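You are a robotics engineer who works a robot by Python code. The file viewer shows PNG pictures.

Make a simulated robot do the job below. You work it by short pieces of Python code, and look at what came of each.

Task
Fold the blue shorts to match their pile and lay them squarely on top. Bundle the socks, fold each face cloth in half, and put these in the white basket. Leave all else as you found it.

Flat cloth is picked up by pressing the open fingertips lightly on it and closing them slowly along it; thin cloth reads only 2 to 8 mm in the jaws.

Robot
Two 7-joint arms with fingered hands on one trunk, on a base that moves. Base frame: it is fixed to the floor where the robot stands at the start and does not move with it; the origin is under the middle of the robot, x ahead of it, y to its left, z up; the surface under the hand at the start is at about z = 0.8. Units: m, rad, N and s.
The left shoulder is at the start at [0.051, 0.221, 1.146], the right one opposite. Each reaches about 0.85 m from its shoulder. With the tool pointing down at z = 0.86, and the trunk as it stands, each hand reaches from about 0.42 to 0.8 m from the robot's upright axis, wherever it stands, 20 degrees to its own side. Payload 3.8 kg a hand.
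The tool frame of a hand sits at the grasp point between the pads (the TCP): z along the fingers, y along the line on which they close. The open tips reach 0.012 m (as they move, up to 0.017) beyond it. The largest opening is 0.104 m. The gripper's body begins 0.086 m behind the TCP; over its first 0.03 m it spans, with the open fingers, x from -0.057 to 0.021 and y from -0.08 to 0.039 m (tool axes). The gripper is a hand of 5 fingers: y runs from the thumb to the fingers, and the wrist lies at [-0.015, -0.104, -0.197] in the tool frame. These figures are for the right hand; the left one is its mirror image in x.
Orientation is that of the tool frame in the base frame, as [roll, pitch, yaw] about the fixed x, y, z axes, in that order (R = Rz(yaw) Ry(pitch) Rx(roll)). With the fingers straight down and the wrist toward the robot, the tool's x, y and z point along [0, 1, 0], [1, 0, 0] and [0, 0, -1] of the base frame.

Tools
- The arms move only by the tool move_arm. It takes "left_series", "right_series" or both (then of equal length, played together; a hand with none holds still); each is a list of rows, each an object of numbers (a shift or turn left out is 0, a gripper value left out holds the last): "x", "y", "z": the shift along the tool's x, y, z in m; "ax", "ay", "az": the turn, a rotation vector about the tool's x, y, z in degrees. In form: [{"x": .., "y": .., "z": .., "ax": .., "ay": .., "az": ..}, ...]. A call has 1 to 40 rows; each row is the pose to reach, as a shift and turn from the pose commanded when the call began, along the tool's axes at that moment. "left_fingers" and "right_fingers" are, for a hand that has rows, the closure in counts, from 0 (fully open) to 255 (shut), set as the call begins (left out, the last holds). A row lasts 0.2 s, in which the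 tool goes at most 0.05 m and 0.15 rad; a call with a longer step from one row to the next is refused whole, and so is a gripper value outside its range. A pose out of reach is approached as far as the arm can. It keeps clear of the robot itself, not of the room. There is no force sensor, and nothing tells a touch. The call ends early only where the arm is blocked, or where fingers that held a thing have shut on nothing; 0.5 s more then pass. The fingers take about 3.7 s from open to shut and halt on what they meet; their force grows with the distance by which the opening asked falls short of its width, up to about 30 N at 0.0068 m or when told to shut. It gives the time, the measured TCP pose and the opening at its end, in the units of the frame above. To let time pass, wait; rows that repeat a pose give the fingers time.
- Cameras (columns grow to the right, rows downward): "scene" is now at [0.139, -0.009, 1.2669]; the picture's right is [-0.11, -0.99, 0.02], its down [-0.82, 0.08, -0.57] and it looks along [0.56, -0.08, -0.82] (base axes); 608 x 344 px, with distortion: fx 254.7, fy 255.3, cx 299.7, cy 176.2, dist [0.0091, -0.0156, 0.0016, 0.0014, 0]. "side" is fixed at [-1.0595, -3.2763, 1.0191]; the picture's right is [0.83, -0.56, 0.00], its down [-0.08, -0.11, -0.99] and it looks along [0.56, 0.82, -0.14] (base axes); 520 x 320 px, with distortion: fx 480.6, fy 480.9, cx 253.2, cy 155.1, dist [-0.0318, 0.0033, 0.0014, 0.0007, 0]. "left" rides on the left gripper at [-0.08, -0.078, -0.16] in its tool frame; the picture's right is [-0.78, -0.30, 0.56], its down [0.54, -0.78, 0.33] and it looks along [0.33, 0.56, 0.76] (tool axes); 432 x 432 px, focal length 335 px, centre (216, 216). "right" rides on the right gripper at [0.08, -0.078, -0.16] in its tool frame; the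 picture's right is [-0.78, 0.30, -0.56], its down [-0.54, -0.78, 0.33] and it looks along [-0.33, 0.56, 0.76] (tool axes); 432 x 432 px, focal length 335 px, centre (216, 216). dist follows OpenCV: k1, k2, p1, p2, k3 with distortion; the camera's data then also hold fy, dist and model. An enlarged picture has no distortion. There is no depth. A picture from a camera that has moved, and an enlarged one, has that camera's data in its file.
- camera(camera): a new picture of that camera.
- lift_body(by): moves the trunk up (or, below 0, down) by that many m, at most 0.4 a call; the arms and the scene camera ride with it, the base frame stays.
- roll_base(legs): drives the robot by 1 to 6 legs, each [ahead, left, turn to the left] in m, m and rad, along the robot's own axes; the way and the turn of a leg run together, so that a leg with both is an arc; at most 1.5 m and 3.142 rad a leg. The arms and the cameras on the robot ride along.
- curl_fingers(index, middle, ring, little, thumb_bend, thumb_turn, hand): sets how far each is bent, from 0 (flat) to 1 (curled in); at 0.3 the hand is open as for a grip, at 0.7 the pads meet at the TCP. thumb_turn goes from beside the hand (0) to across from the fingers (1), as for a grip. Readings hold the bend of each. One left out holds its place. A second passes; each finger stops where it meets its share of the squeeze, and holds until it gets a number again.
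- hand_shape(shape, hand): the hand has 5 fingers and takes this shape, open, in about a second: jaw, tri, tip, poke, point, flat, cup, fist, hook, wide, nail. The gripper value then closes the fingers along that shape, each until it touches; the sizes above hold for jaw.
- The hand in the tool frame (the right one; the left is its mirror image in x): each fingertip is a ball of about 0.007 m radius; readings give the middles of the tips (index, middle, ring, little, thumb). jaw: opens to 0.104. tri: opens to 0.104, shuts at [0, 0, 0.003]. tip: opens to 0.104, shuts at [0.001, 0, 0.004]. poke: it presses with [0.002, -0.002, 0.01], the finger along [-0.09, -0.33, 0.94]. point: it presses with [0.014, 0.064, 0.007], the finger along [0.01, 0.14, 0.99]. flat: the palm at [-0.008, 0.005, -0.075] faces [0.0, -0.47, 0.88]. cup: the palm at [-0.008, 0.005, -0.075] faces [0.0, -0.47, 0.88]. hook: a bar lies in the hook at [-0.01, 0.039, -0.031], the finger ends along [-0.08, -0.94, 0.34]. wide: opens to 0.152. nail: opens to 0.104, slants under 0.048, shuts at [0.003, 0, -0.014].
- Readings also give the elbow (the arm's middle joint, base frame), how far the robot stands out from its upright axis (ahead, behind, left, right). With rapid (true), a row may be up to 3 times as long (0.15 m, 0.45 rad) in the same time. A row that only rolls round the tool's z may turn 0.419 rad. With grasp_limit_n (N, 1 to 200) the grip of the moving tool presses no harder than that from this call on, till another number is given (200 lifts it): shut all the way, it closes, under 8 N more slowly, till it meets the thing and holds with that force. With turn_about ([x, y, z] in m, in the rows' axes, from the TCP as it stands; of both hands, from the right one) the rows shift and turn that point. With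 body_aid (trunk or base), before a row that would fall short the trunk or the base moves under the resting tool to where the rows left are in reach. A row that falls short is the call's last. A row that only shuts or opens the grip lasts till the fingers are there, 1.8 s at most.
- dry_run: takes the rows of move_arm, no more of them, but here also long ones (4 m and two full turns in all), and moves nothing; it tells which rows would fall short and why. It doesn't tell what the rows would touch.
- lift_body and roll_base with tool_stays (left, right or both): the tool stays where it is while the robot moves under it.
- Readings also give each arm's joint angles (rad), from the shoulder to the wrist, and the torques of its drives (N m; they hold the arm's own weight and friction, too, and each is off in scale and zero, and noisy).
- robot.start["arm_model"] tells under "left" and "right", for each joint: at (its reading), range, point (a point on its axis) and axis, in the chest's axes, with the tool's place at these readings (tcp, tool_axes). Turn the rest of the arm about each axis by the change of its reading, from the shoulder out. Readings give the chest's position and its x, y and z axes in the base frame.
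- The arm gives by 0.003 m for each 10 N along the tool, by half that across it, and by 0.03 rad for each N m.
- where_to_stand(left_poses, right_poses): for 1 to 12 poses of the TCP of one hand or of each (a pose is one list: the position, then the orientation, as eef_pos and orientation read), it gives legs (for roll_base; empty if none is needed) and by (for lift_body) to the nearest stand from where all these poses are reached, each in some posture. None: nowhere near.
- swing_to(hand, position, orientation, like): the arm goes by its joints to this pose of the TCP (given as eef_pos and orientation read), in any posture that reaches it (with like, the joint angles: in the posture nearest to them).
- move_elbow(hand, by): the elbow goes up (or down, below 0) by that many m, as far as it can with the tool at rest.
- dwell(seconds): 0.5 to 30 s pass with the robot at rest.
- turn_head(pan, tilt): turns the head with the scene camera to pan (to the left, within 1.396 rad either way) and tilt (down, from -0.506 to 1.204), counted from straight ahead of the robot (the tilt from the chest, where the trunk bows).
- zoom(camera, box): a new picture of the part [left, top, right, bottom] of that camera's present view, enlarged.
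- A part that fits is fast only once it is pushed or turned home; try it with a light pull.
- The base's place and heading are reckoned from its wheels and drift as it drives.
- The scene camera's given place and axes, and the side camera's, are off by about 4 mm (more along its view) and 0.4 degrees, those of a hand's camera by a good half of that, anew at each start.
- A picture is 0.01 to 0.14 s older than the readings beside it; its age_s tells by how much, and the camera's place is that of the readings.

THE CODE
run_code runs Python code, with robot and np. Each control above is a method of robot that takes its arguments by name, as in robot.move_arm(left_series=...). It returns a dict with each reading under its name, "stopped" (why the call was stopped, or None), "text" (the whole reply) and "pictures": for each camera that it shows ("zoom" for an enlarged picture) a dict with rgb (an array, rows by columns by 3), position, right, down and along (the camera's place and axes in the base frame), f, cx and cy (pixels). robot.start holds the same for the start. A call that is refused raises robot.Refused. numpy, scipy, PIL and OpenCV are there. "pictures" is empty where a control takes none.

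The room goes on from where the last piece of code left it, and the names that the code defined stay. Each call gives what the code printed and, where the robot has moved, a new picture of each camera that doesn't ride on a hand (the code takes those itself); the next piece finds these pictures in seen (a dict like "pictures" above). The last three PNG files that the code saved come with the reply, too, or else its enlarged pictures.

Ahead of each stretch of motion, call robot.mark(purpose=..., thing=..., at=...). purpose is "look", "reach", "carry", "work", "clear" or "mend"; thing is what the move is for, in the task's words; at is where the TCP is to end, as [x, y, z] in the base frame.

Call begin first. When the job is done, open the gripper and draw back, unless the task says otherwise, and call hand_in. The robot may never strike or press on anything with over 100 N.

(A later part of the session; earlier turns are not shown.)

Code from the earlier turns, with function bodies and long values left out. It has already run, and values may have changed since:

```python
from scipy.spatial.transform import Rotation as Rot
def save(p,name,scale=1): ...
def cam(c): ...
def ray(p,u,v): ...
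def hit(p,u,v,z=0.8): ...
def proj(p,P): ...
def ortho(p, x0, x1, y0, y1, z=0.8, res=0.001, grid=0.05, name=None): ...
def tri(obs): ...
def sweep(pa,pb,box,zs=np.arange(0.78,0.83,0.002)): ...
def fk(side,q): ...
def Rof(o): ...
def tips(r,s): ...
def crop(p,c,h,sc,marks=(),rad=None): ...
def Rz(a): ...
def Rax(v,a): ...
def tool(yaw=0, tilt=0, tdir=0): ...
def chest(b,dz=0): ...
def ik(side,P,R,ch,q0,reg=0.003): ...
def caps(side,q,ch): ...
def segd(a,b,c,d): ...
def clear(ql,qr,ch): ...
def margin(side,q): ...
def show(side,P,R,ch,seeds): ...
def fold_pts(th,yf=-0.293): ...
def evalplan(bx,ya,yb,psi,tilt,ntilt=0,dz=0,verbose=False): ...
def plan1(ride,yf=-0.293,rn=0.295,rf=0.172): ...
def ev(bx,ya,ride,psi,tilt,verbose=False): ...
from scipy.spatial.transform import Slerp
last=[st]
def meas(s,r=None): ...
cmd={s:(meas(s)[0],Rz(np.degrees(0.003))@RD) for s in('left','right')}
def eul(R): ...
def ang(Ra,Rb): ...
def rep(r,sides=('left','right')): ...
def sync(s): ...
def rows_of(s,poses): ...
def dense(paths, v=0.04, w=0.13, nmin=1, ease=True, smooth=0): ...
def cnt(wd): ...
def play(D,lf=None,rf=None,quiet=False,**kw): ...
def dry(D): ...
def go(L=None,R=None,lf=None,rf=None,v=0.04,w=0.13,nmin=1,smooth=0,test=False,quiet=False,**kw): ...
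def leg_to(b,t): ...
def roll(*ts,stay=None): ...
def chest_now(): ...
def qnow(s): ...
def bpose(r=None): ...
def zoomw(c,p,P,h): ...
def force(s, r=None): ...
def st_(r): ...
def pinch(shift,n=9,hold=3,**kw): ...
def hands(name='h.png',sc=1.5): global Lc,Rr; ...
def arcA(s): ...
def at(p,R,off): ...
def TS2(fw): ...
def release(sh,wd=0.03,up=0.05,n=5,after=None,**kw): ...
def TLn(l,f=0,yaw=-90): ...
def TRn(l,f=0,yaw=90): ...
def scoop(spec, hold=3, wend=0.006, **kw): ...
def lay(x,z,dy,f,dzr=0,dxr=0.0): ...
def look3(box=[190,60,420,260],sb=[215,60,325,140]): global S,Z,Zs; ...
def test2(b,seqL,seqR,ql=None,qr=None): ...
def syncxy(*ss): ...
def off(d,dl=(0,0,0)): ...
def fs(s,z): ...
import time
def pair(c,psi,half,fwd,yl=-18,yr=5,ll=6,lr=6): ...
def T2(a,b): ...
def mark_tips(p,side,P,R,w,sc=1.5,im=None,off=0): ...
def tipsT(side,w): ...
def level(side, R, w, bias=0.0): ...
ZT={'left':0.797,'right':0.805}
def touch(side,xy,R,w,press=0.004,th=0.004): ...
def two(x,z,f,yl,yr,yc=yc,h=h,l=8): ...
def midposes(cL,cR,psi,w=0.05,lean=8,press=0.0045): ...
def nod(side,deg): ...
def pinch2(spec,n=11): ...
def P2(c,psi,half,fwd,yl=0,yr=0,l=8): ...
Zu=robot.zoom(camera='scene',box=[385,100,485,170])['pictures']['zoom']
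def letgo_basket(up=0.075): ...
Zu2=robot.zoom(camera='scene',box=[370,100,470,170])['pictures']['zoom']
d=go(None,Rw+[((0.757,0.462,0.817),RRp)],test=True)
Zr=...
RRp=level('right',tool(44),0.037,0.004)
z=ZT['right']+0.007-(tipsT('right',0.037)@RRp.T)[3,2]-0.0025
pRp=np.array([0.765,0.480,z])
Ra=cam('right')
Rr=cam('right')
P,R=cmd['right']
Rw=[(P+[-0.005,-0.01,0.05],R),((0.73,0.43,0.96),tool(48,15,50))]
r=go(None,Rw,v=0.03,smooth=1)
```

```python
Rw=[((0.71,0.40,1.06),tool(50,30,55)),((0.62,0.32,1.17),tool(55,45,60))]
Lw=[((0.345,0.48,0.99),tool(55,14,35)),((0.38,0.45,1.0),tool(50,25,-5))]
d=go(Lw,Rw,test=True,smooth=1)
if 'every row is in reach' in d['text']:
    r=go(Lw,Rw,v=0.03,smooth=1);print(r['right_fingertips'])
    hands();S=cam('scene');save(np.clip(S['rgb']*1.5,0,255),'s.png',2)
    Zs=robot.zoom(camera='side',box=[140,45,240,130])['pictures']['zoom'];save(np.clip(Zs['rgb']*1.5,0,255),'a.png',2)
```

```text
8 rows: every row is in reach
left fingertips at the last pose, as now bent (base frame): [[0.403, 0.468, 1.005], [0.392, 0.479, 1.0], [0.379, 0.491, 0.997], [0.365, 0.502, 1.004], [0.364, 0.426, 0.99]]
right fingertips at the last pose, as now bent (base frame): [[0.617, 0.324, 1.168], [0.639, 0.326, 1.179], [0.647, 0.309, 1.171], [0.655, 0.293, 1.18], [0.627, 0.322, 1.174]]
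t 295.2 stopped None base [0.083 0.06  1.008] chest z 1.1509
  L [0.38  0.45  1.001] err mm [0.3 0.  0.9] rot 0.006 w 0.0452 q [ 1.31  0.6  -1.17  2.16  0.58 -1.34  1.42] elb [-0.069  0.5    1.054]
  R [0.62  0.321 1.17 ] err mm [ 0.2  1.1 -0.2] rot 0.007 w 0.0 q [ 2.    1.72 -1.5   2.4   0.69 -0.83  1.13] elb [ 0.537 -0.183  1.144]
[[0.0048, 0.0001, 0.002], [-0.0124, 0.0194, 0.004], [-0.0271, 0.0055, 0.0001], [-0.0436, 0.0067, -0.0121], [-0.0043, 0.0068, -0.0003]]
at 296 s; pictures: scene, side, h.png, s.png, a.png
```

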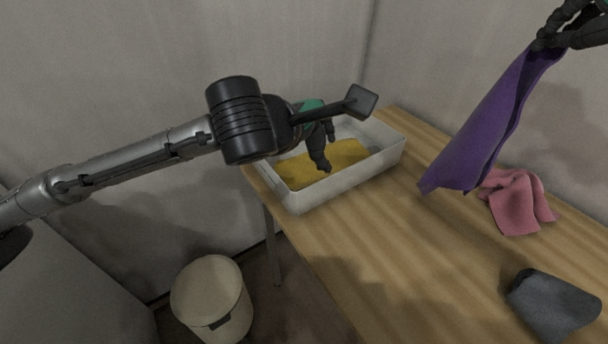

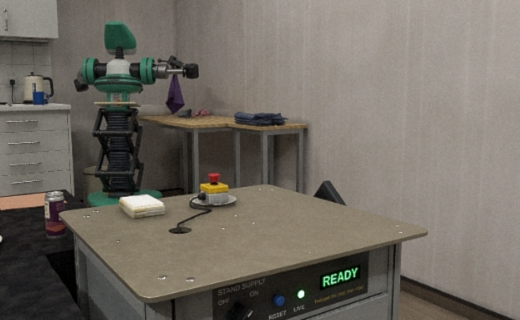

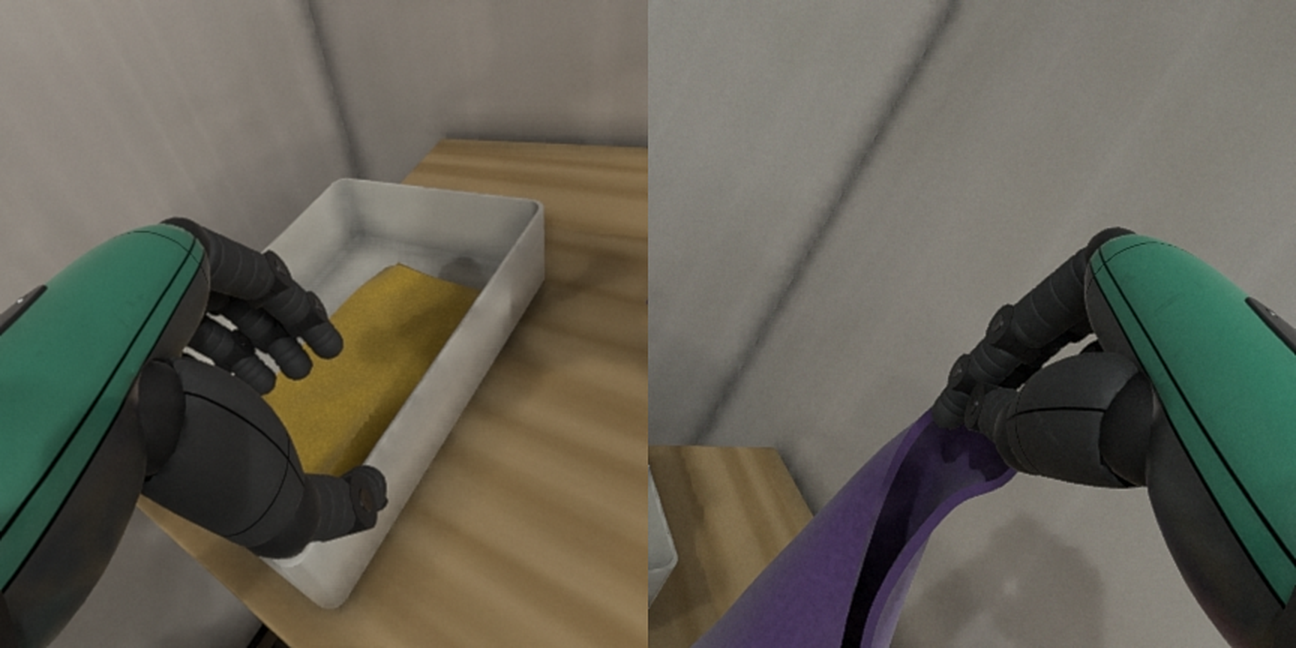

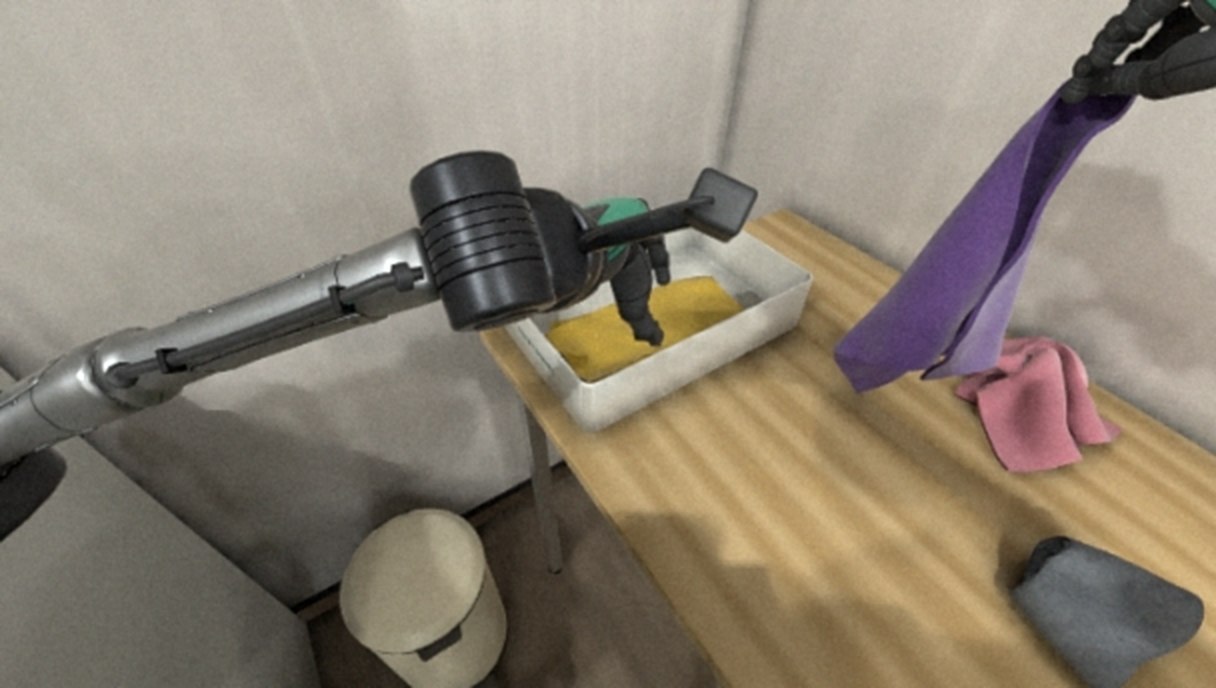

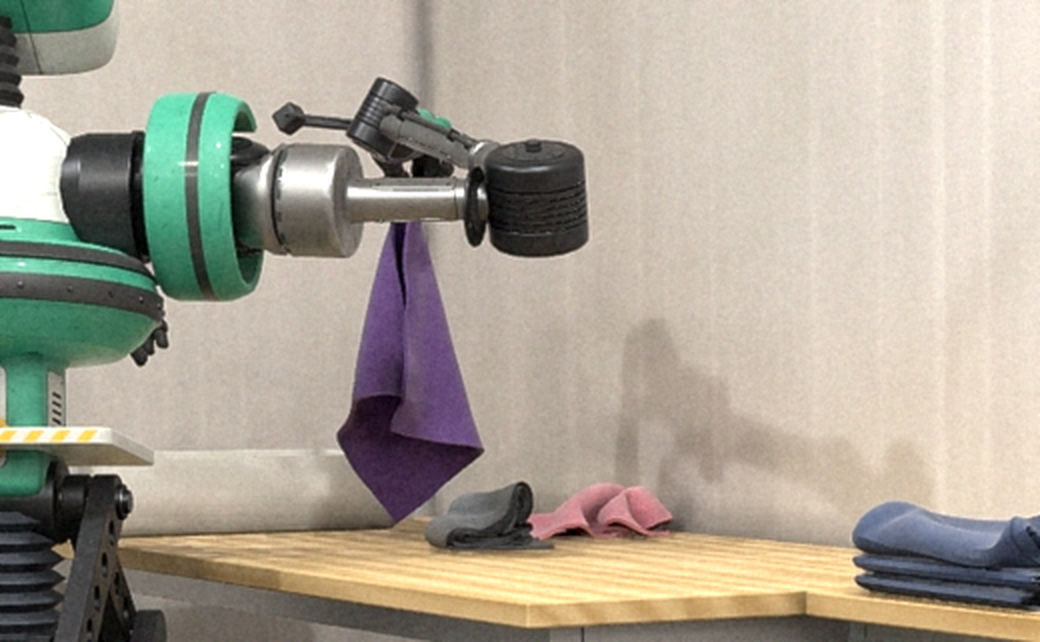

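```python
Zc=robot.zoom(camera='scene',box=[405,120,525,215])['pictures']['zoom'];save(np.clip(Zc['rgb']*2.2,0,255),'b.png',2)
Zs=robot.zoom(camera='side',box=[132,75,219,128])['pictures']['zoom'];save(np.clip(Zs['rgb']*2.2,0,255),'a.png',2.5)
Zt=robot.zoom(camera='scene',box=[480,20,600,115])['pictures']['zoom'];save(np.clip(Zt['rgb']*2.2,0,255),'c.png',2)
```

```text
at 301 s; pictures: b.png, a.png, c.png
```

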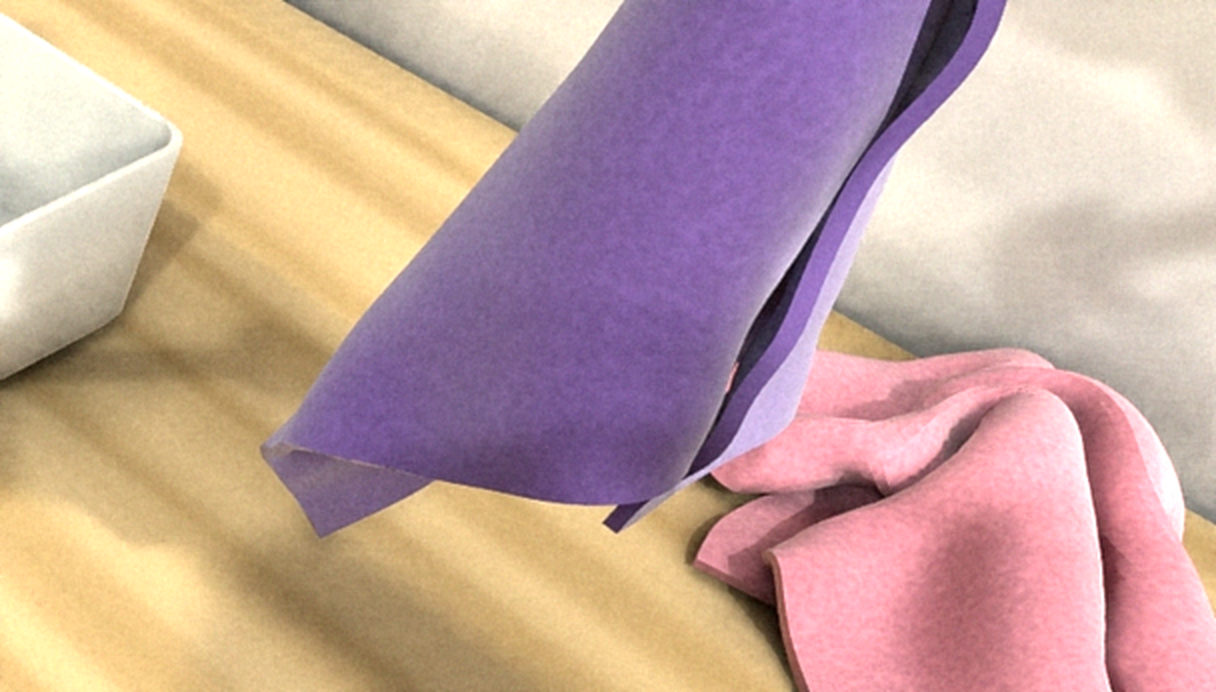

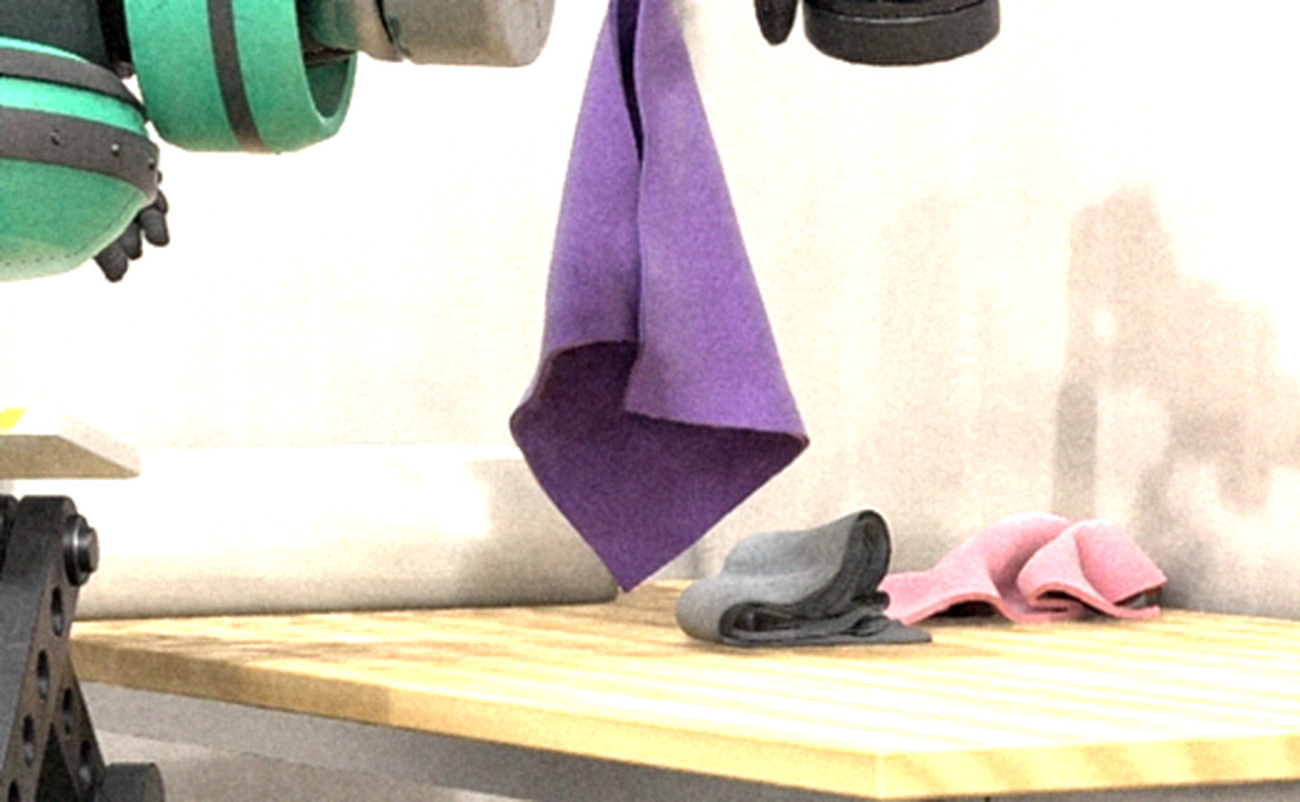

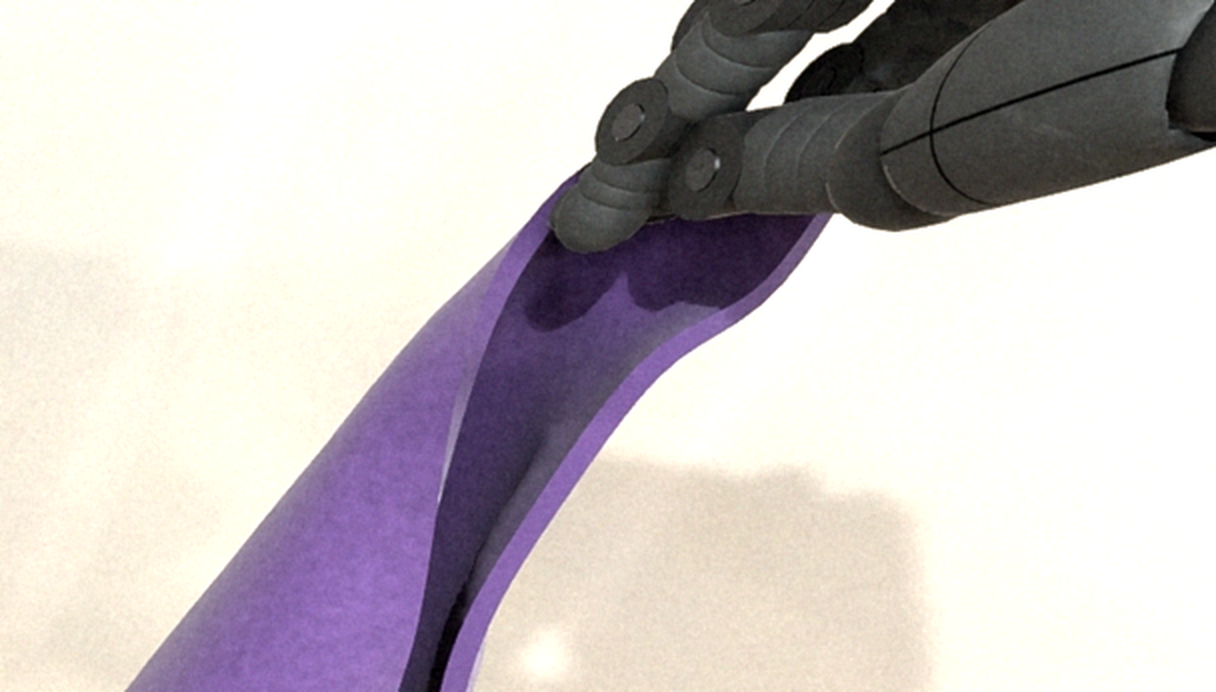

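```python
Zc=robot.zoom(camera='scene',box=[405,120,525,215])['pictures']['zoom'];save(np.clip(Zc['rgb']*2.0,0,255),'b.png',2)
Zs=robot.zoom(camera='side',box=[132,75,219,128])['pictures']['zoom'];save(np.clip(Zs['rgb']*2.0,0,255),'a.png',2.5)
for n,a_,b_ in [('CR',(612,530),(626,408)),('bulgeR',(790,425),(808,440)),('bottom',(322,537),(625,592)),('bulgeL',(263,450),(512,425)),('edge',(690,455),(638,345)),('edge2',(760,350),(640,250)),('Lfront',(620,503),(580,344))]:
    P,e=tri([(Zc,a_[0]/2,a_[1]/2),(Zs,b_[0]/2.5,b_[1]/2.5)]);print(n,P,round(float(e[0]),4))
```

```text
CR [0.599 0.287 0.916] 0.0019
bulgeR [0.707 0.29  0.896] 0.0037
bottom [0.634 0.365 0.814] 0.0001
bulgeL [0.562 0.361 0.904] 0.0052
edge [0.603 0.283 0.948] 0.0042
edge2 [0.6   0.28  0.994] 0.011
Lfront [0.57  0.282 0.95 ] 0.003
at 304 s; pictures: b.png, a.png
```

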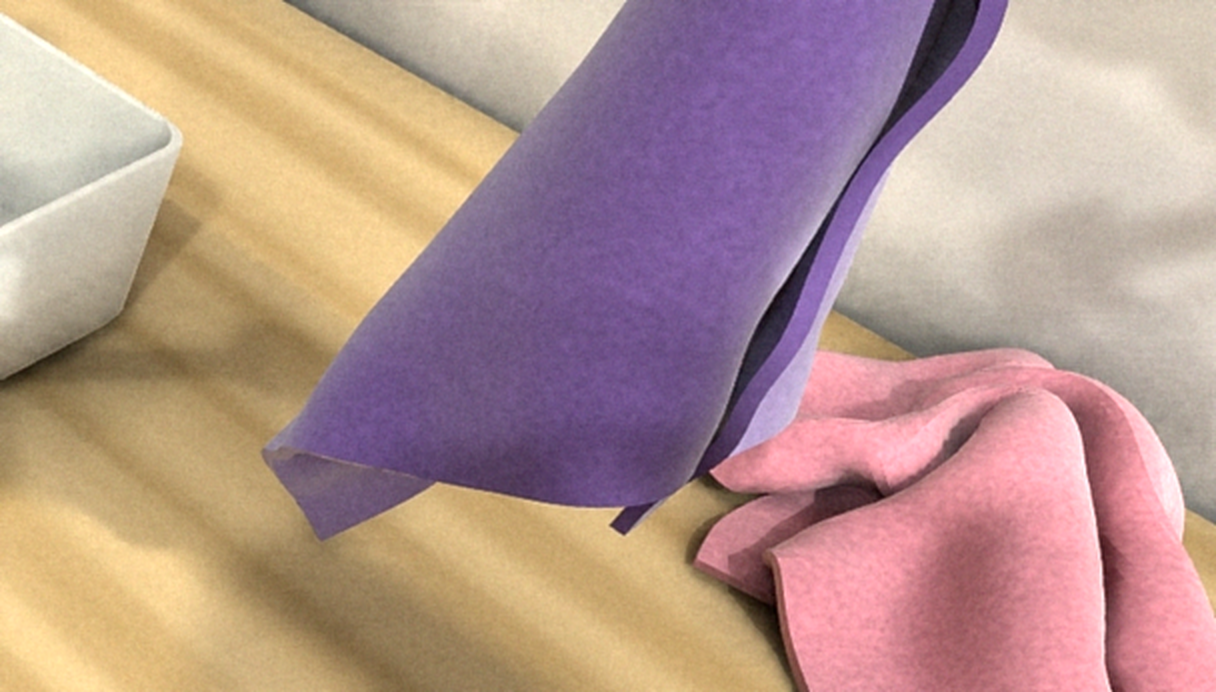

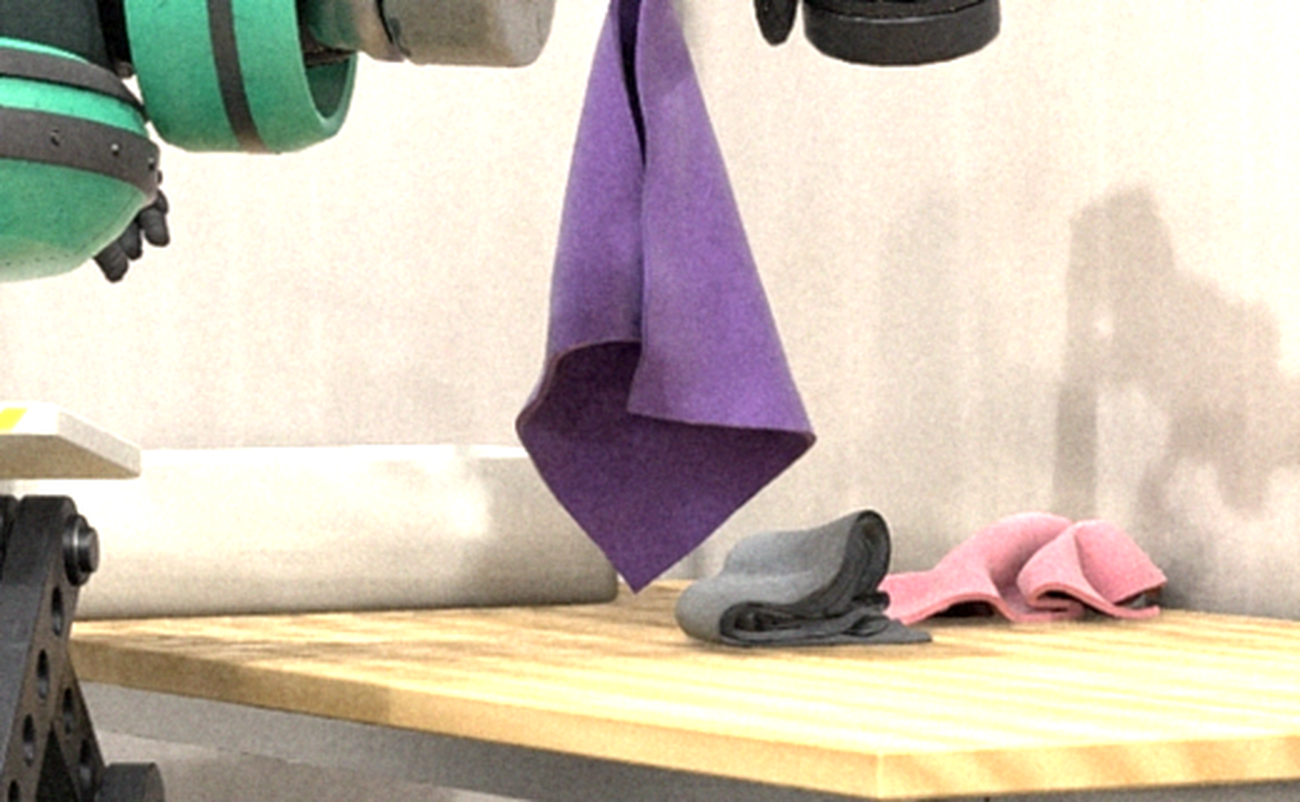

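```python
def shake(h,pitch=0,roll_=0):
    # left hand in a handshake pose: fingers point to heading h, pitched down by pitch; thumb to the right
    return Rz(h)@Rax([0,1,0],pitch)@Rax([1,0,0],roll_)@np.array([[0,0,1],[0,1,0],[-1,0,0]],float)
print(shake(0), np.linalg.det(shake(0)))
b0=(0.06,-0.03,0)
top=np.array([0.66,-0.19,1.24]);Rtop=tool(-3,45,2)
off=Rz(-58)@np.array([0.60-0.62,0.286-0.32,0.916-1.17]);CR=top+off;print(CR)
ql=np.array(last[0]['left_joint angles']);qr=np.array(last[0]['right_joint angles'])
sL=[((0.52,0.12,1.0),tool(-5,35,-60)),(CR+[-0.04,0.05,0.01],shake(-45,10)),(CR+[0.01,-0.02,0.01],shake(-45,-10)),((0.62,-0.06,1.07),tool(20,60,-60)),((0.68,-0.04,1.10),tool(0,25,-40))]
sR=[(top,Rtop)]*3+[((0.68,-0.22,1.18),tool(-20,35,-10)),((0.71,-0.25,1.10),tool(-40,25,-10))]
test2(b0,sL,sR,ql,qr)
```

```text
[[ 0.  0.  1.]
 [ 0.  1.  0.]
 [-1.  0.  0.]] 1.0
[ 0.621 -0.191  0.986]
   (0.06, -0.03, 0) L [ 1.02  1.51 -0.97  2.48  0.7  -0.65  1.45] 0.0 R [ 2.06  0.97 -1.46  2.05  0.62 -1.2   1.3 ] 0.0 [0.251 0.177]
   (0.06, -0.03, 0) L [ 0.75  0.21 -1.16  1.97 -0.62 -1.32  2.59] 0.0 R [ 2.06  0.97 -1.46  2.05  0.62 -1.2   1.3 ] 0.0 [0.157 0.106]
   (0.06, -0.03, 0) L [ 0.34 -0.35 -0.72  1.46 -1.56 -0.61  2.97] 0.0 R [ 2.06  0.97 -1.46  2.05  0.62 -1.2   1.3 ] 0.0 [0.19  0.036]
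   (0.06, -0.03, 0) L [ 0.68  0.17 -0.54  2.12  0.1  -1.26  1.48] 0.0 R [ 2.01  0.86 -1.52  1.93  0.64 -1.46  1.43] 0.0 [0.076 0.129]
   (0.06, -0.03, 0) L [ 1.23  0.21 -0.7   1.72  0.36 -1.52  0.92] 0.0 R [ 1.89  0.76 -1.54  1.71  0.69 -1.57  1.66] 0.0 [0.032 0.189]
at 304 s; pictures: none, as the robot has not moved
```

```python
b0=(0.06,-0.09,0)
top=np.array([0.70,-0.13,1.24]);CR=top+off;print(CR)
sL=[(CR+[-0.05,0.06,0.01],shake(-42,5)),(CR+[0.01,-0.02,0.01],shake(-42,-8)),((0.66,0.0,1.07),tool(20,60,-60)),((0.70,-0.04,1.10),tool(-10,25,-40))]
sR=[(top,Rtop)]*2+[((0.71,-0.19,1.18),tool(-20,35,-10)),((0.72,-0.26,1.10),tool(-40,25,-10))]
test2(b0,sL,sR,ql,qr)
robot.mark(purpose='carry',thing='purple face cloth',at=top.tolist())
P,R=cmd['right']
r=go(None,[(P+[-0.005,0.03,0.075],R)],v=0.025,quiet=True)
r=roll(b0);print(r['right_fingertips'])
S=cam('scene')
```

```text
[ 0.661 -0.131  0.986]
   (0.06, -0.09, 0) L [ 0.6   0.56 -0.95  2.14 -0.59 -1.1   2.7 ] 0.0 R [ 2.05  0.55 -1.5   1.76  0.54 -1.31  1.4 ] 0.0 [0.175 0.129]
   (0.06, -0.09, 0) L [ 0.61  0.16 -0.9   1.68 -1.01 -0.87  2.97] 0.0 R [ 2.05  0.55 -1.5   1.76  0.54 -1.31  1.4 ] 0.0 [0.182 0.127]
   (0.06, -0.09, 0) L [ 1.09  0.94 -0.88  2.07  0.54 -0.84  1.9 ] 0.0 R [ 2.    0.55 -1.53  1.7   0.6  -1.52  1.49] 0.0 [0.094 0.222]
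   (0.06, -0.09, 0) L [ 1.59  0.66 -1.15  1.72  0.86 -1.1   0.98] 0.0 R [ 1.88  0.61 -1.52  1.62  0.67 -1.63  1.69] 0.0 [0.055 0.246]
t 308.7 stopped None base [ 0.059 -0.085 -0.029] chest z 1.1512
  L [ 0.545 -0.143  1.   ] err mm [-0.4 -0.7  0.4] rot 0.005 w 0.0452 q [ 1.31  0.6  -1.17  2.17  0.58 -1.34  1.42] elb [0.36  0.269 1.054]
  R [ 0.579 -0.396  1.244] err mm [ 0.1 -0.5 -1. ] rot 0.002 w 0.0 q [ 2.06  1.5  -1.36  2.25  0.88 -0.99  1.02] elb [ 0.139 -0.598  1.168]
[[0.0048, 0.0001, 0.002], [-0.0124, 0.0194, 0.004], [-0.0271, 0.0055, 0.0001], [-0.0436, 0.0067, -0.0121], [-0.0043, 0.0068, -0.0003]]
at 309 s; pictures: scene, side
```

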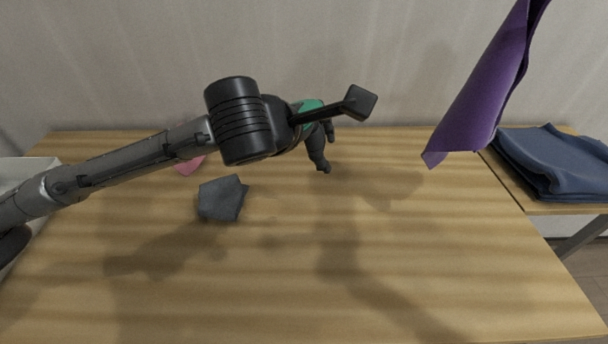

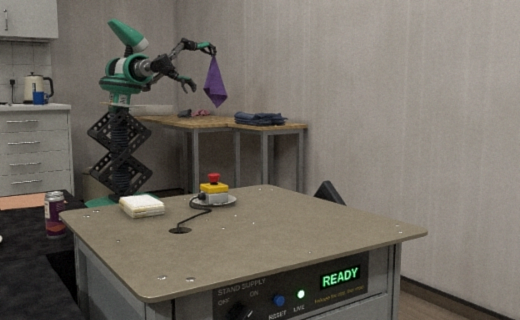

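```python
robot.mark(purpose='reach',thing='purple face cloth',at=CR.tolist())
Rtop=cmd['right'][1];top=np.array([0.70,-0.14,1.24]);CR=top+Rz(-59.5)@np.array([-0.02,-0.034,-0.254])
pre=(CR+[-0.062,0.062,0.012],shake(-42,3))
Lw=[((0.555,-0.085,1.0),Slerp([0,1],Rot.from_matrix([cmd['left'][1],pre[1]]))(0.55).as_matrix()),pre];Rw=[(0.5*(cmd['right'][0]+top)+[0.01,-0.02,0],Rtop),(top,Rtop)]
d=go(Lw+[(CR+[0.01,-0.02,0.01],shake(-42,-6))],Rw+[(top,Rtop)],test=True,smooth=1)
if 'every row is in reach' in d['text']:
    r=go(Lw,Rw,lf=cnt(0.032),v=0.025,w=0.10,smooth=2)
    hands()
```

```text
15 rows: every row is in reach
left fingertips at the last pose, as now bent (base frame): [[0.692, -0.143, 1.002], [0.693, -0.144, 0.985], [0.692, -0.142, 0.968], [0.686, -0.134, 0.952], [0.652, -0.186, 0.996]]
right fingertips at the last pose, as now bent (base frame): [[0.701, -0.136, 1.238], [0.715, -0.155, 1.249], [0.703, -0.17, 1.241], [0.694, -0.185, 1.25], [0.704, -0.146, 1.244]]
t 312.9 stopped None base [ 0.059 -0.086 -0.028] chest z 1.1507
  L [ 0.598 -0.08   0.998] err mm [-0.9 -2.3  0.3] rot 0.004 w 0.034 q [ 0.54  0.53 -0.93  2.17 -0.67 -1.12  2.71] elb [0.238 0.259 0.91 ]
  R [ 0.7   -0.142  1.239] err mm [-0.5 -1.8 -0.9] rot 0.002 w 0.0 q [ 2.01  0.55 -1.45  1.75  0.51 -1.31  1.37] elb [ 0.352 -0.441  1.226]
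at 313 s; pictures: scene, side, h.png
```

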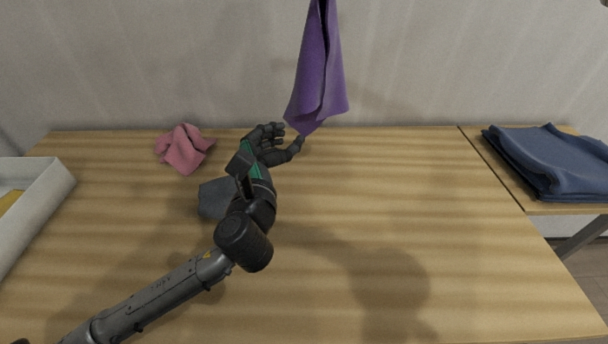

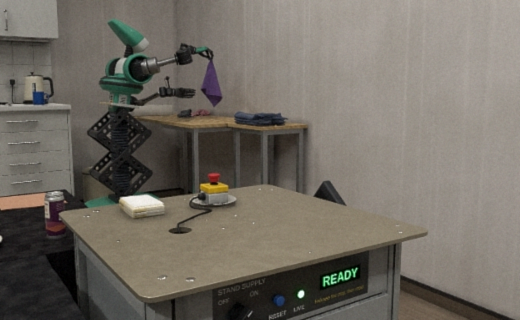

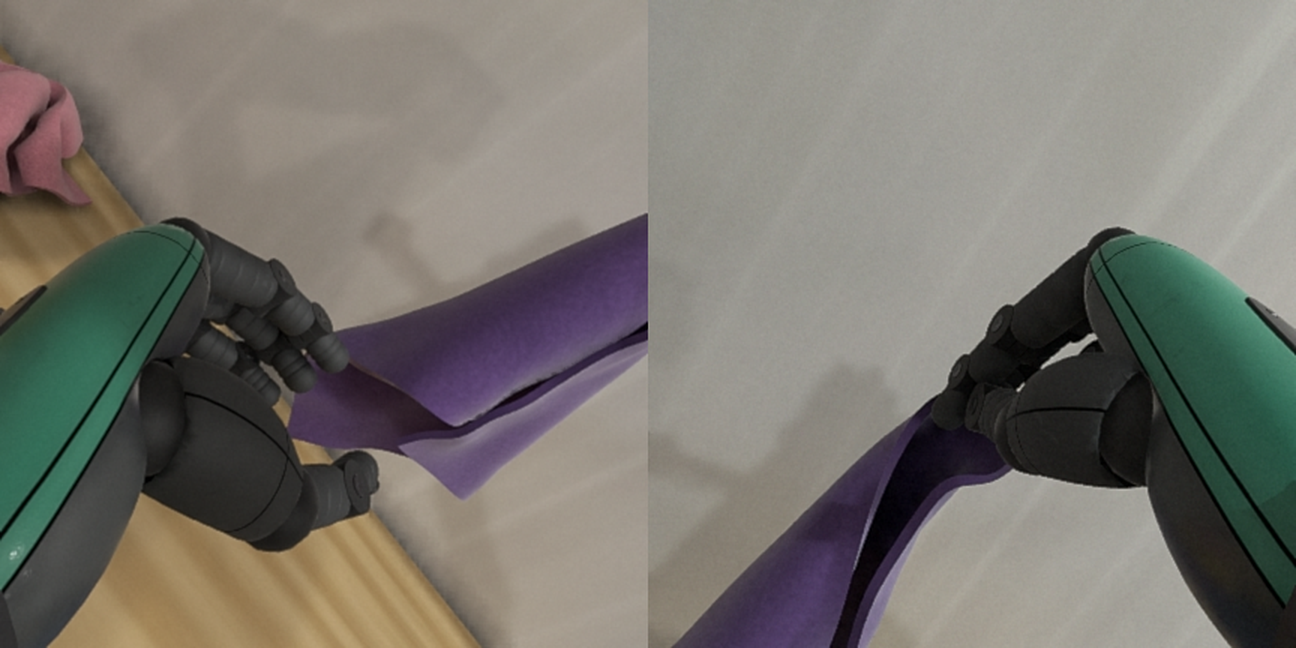

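```python
ims=[]
for k in range(3):
    Zc=robot.zoom(camera='scene',box=[265,70,365,150])['pictures']['zoom'];Zl=robot.zoom(camera='left',box=[180,200,340,360])['pictures']['zoom']
    ims.append((Zc,Zl));time.sleep(0.25)
save(np.clip(np.hstack([z[1]['rgb'] for z in ims])*1.8,0,255),'b.png',1.1)
save(np.clip(Zc['rgb']*2.0,0,255),'a.png',2);save(np.clip(Zl['rgb']*2.0,0,255),'c.png',2)
```

```text
at 317 s; pictures: b.png, a.png, c.png
```

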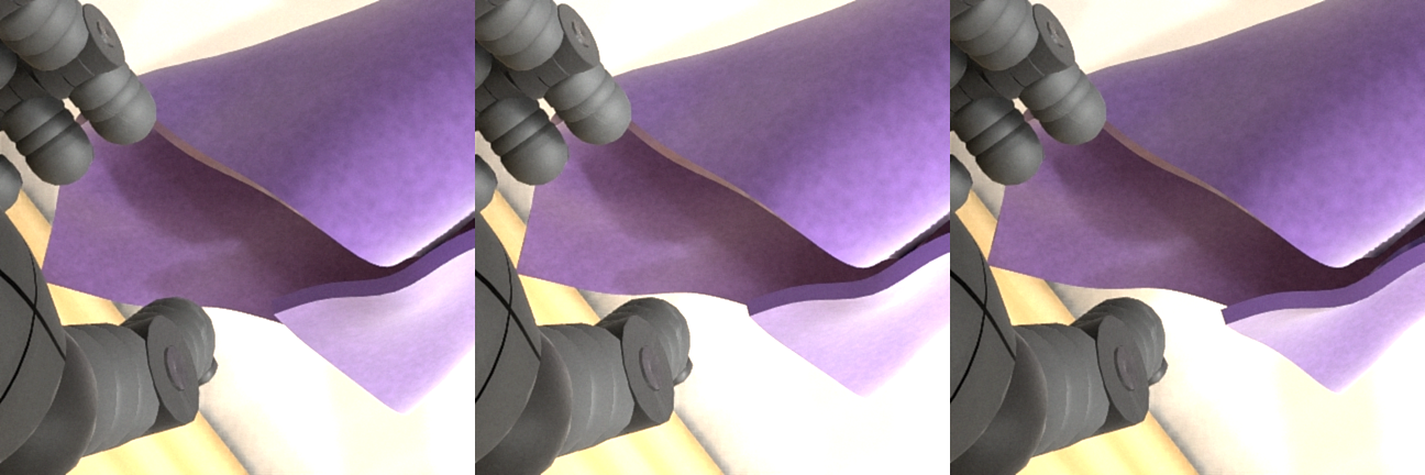

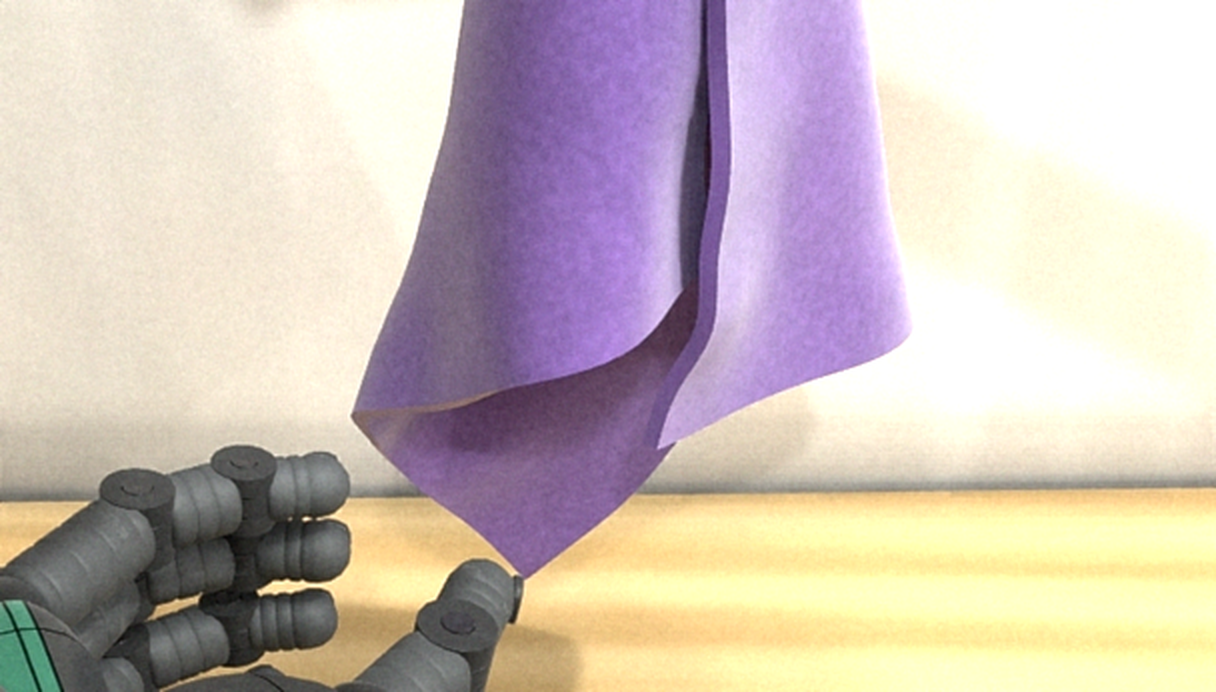

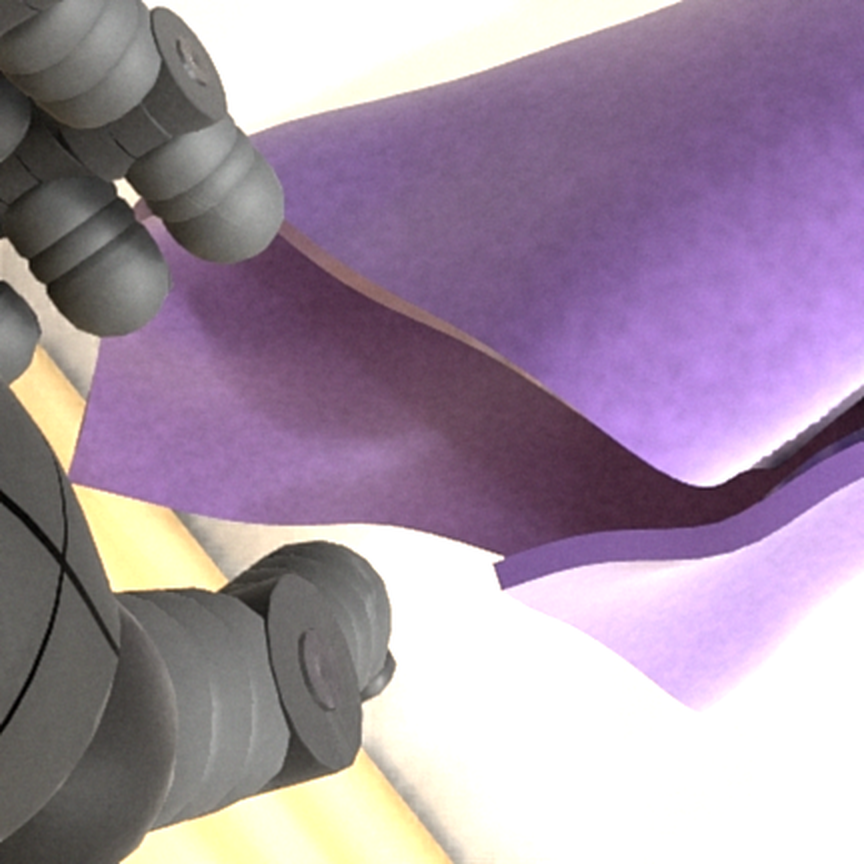

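```python
tp=tips(last[0],'left');print(tp.round(4))
print('index tip',tri([(Zc,325/2,485/2),(Zl,228/2,205/2)]),'thumb',tri([(Zc,482/2,590/2),(Zl,330/2,605/2)]))
pts={}
for n,a_,b_ in [('CR',(656,440),(498,576)),('edge',(705,325),(720,542)),('bulgeR',(912,335),(698,710)),('bottom',(525,577),(72,483)),('bulgeL',(352,415),(135,212)),('Lfront',(630,350),(700,486)),('Lmid',(505,392),(540,385))]:
    P,e=tri([(Zc,a_[0]/2,a_[1]/2),(Zl,b_[0]/2,b_[1]/2)]);pts[n]=P;print(n,P,round(float(e[0]),4))
```

```text
[[ 0.617 -0.066  1.004]
 [ 0.616 -0.066  0.987]
 [ 0.611 -0.062  0.97 ]
 [ 0.604 -0.051  0.955]
 [ 0.583 -0.1    0.998]]
index tip (array([ 0.618, -0.066,  1.004]), [np.float64(0.0019103416448862673), np.float64(0.0019103416448861756)]) thumb (array([ 0.587, -0.1  ,  0.998]), [np.float64(0.001970627277843456), np.float64(0.001970627277843333)])
CR [ 0.677 -0.146  0.975] 0.0011
edge [ 0.673 -0.156  1.008] 0.0005
bulgeR [ 0.755 -0.226  0.956] 0.0003
bottom [ 0.763 -0.119  0.87 ] 0.001
bulgeL [ 0.733 -0.071  0.942] 0.0041
Lfront [ 0.646 -0.135  1.019] 0.0013
Lmid [ 0.632 -0.107  1.016] 0.0003
at 317 s; pictures: none, as the robot has not moved
```

```python
ql=np.array(last[0]['left_joint angles']);ch=chest(bpose())
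G=np.array([0.691,-0.165,0.985])
for h_,p_ in [(-42,-6),(-30,-6),(-25,-10),(-30,0)]:
    q,e=ik('left',G,shake(h_,p_),ch,ql);print(h_,p_,q.round(2),round(e,4),caps('left',q,ch)[0][1].round(3),caps('left',q,ch)[1][1].round(3))
RG=shake(-30,-6)
Lw=[(G-RG@[0,0,0.055]+[0,0,-0.002],RG),(G,RG)]
d=go(Lw,None,test=True,smooth=1)
if 'every row is in reach' in d['text']:
    r=go(Lw,None,v=0.02,w=0.09,smooth=1)
    Zc=robot.zoom(camera='scene',box=[265,70,365,150])['pictures']['zoom'];Zl=robot.zoom(camera='left',box=[150,190,330,370])['pictures']['zoom']
    save(np.clip(Zc['rgb']*2.0,0,255),'a.png',2);save(np.clip(Zl['rgb']*2.0,0,255),'c.png',2)
```

```text
-42 -6 [ 0.66  0.13 -0.89  1.58 -1.   -0.86  2.97] 0.0 [0.276 0.144 0.9  ] [ 0.476 -0.112  0.95 ]
-30 -6 [ 0.63 -0.04 -0.87  1.47 -1.17 -1.05  2.97] 0.0002 [0.268 0.097 0.898] [ 0.47  -0.158  0.95 ]
-25 -10 [ 0.5  -0.19 -0.71  1.41 -1.42 -0.98  2.97] 0.0294 [0.234 0.057 0.889] [ 0.469 -0.17   0.934]
-30 0 [ 0.75  0.05 -0.99  1.53 -0.93 -1.19  2.88] 0.0 [0.296 0.118 0.914] [ 0.468 -0.157  0.97 ]
5 rows: every row is in reach
left fingertips at the last pose, as now bent (base frame): [[0.705, -0.149, 0.991], [0.706, -0.15, 0.974], [0.704, -0.149, 0.957], [0.697, -0.141, 0.941], [0.68, -0.189, 0.985]]
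t 320.7 stopped None base [ 0.059 -0.086 -0.028] chest z 1.1511
  L [ 0.69  -0.167  0.985] err mm [-0.6 -2.3 -0.2] rot 0.008 w 0.034 q [ 0.7   0.01 -0.95  1.48 -1.1  -1.12  3.  ] elb [0.283 0.108 0.906]
at 321 s; pictures: scene, side, a.png, c.png
```

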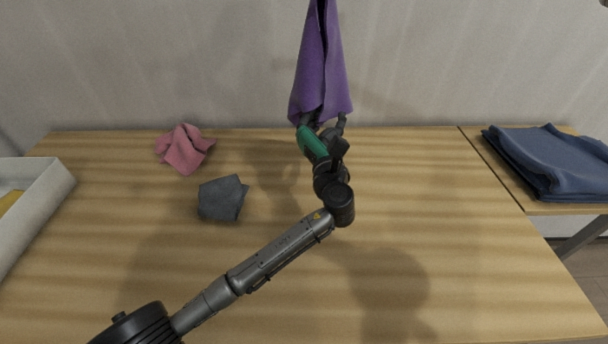

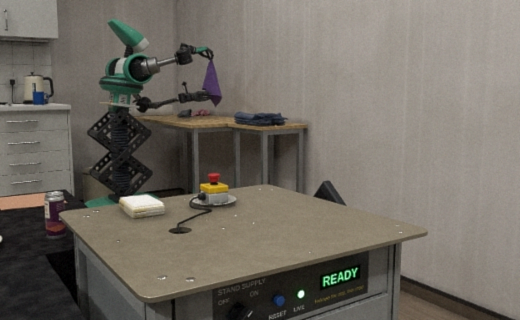

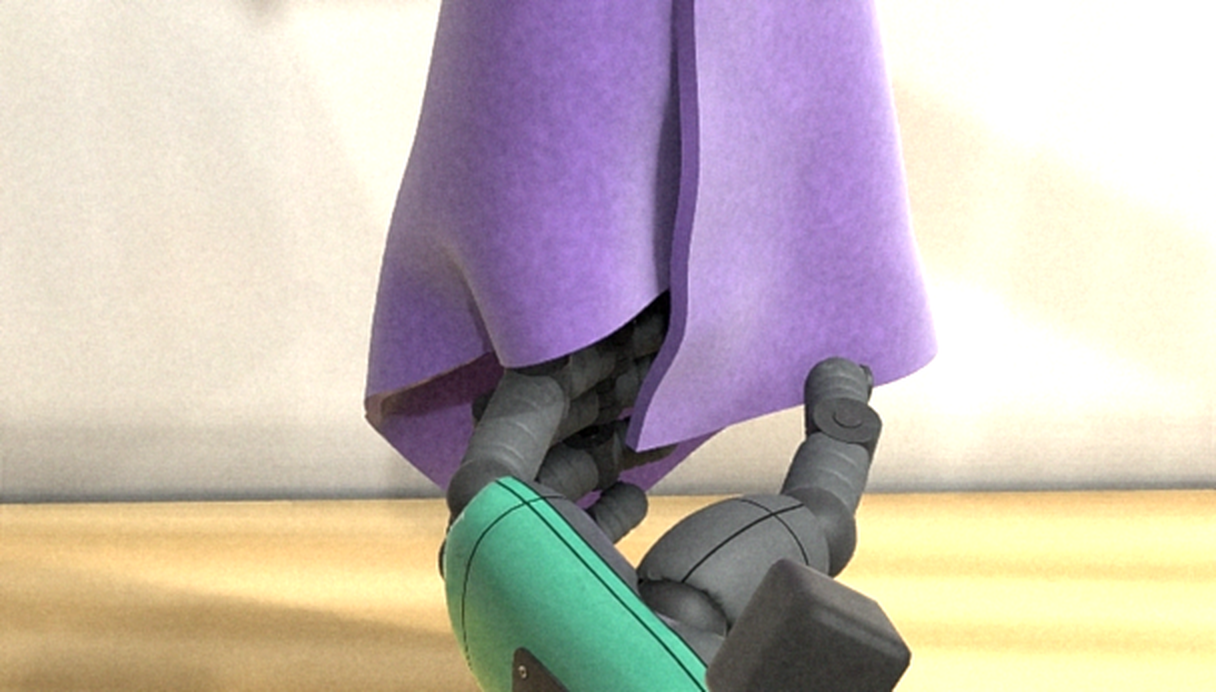

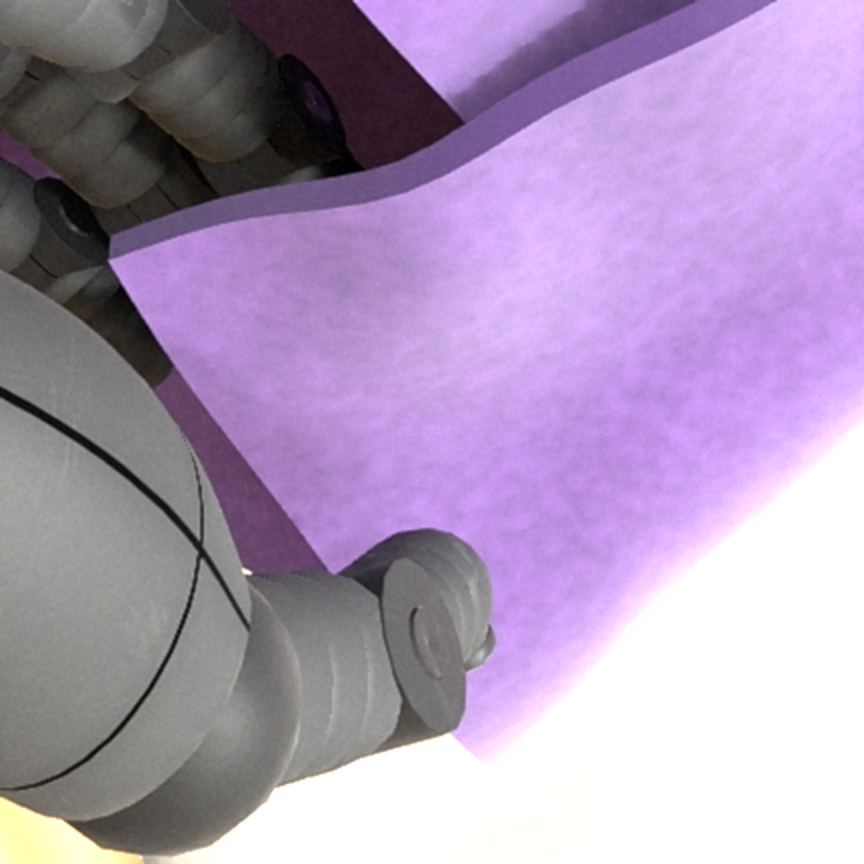

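```python
P,R=meas('left')
for n,a_,b_ in [('CR',(632,445),(111,250)),('bulgeR',(935,355),(486,762)),('edge',(678,310),(400,180))]:
    X,e=tri([(Zc,a_[0]/2,a_[1]/2),(Zl,b_[0]/2,b_[1]/2)]);print(n,X,round(float(e[0]),4),'tool',R.T@(X-P))
P,R=cmd['left']
robot.mark(purpose='work',thing='purple face cloth',at=P.tolist())
r=pinch({'left':R@np.array([-0.006,0,-0.009])},n=4,hold=4)
print(r['left_fingertips'],r['left_bend'])
Zc=robot.zoom(camera='scene',box=[265,70,365,150])['pictures']['zoom'];Zl=robot.zoom(camera='left',box=[150,190,330,370])['pictures']['zoom']
save(np.clip(Zc['rgb']*2.0,0,255),'a.png',2);save(np.clip(Zl['rgb']*2.0,0,255),'c.png',2)
```

```text
CR [ 0.659 -0.138  0.984] 0.0009 tool [-0.003  0.009 -0.042]
bulgeR [ 0.737 -0.227  0.962] 0.002 tool [ 0.03  -0.028  0.068]
edge [ 0.674 -0.148  1.01 ] 0.0022 tool [-0.028  0.009 -0.021]
    left z 0.9901 dz 0.1 Fz -19.5 w 0.0 tq [12.93, -5.65, 3.53, 6.3, -1.0, 0.34, -0.01] tipz [0.997 0.98  0.991]
    right z 1.2392 dz -0.8 Fz -19.3 w 0.0 tq [14.96, 0.74, 5.54, -1.74, -0.9, 0.14, 0.06] tipz [1.238 1.249 1.244]
[[-0.0064, 0.0014, 0.0038], [0.0109, -0.0001, 0.0042], [0.0274, 0.0001, 0.0007], [0.0426, -0.0002, -0.0117], [0.0, -0.0109, 0.0041]] [0.7, 0.71, 0.72, 0.72, 0.7, 1.0]
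at 323 s; pictures: scene, side, a.png, c.png
```

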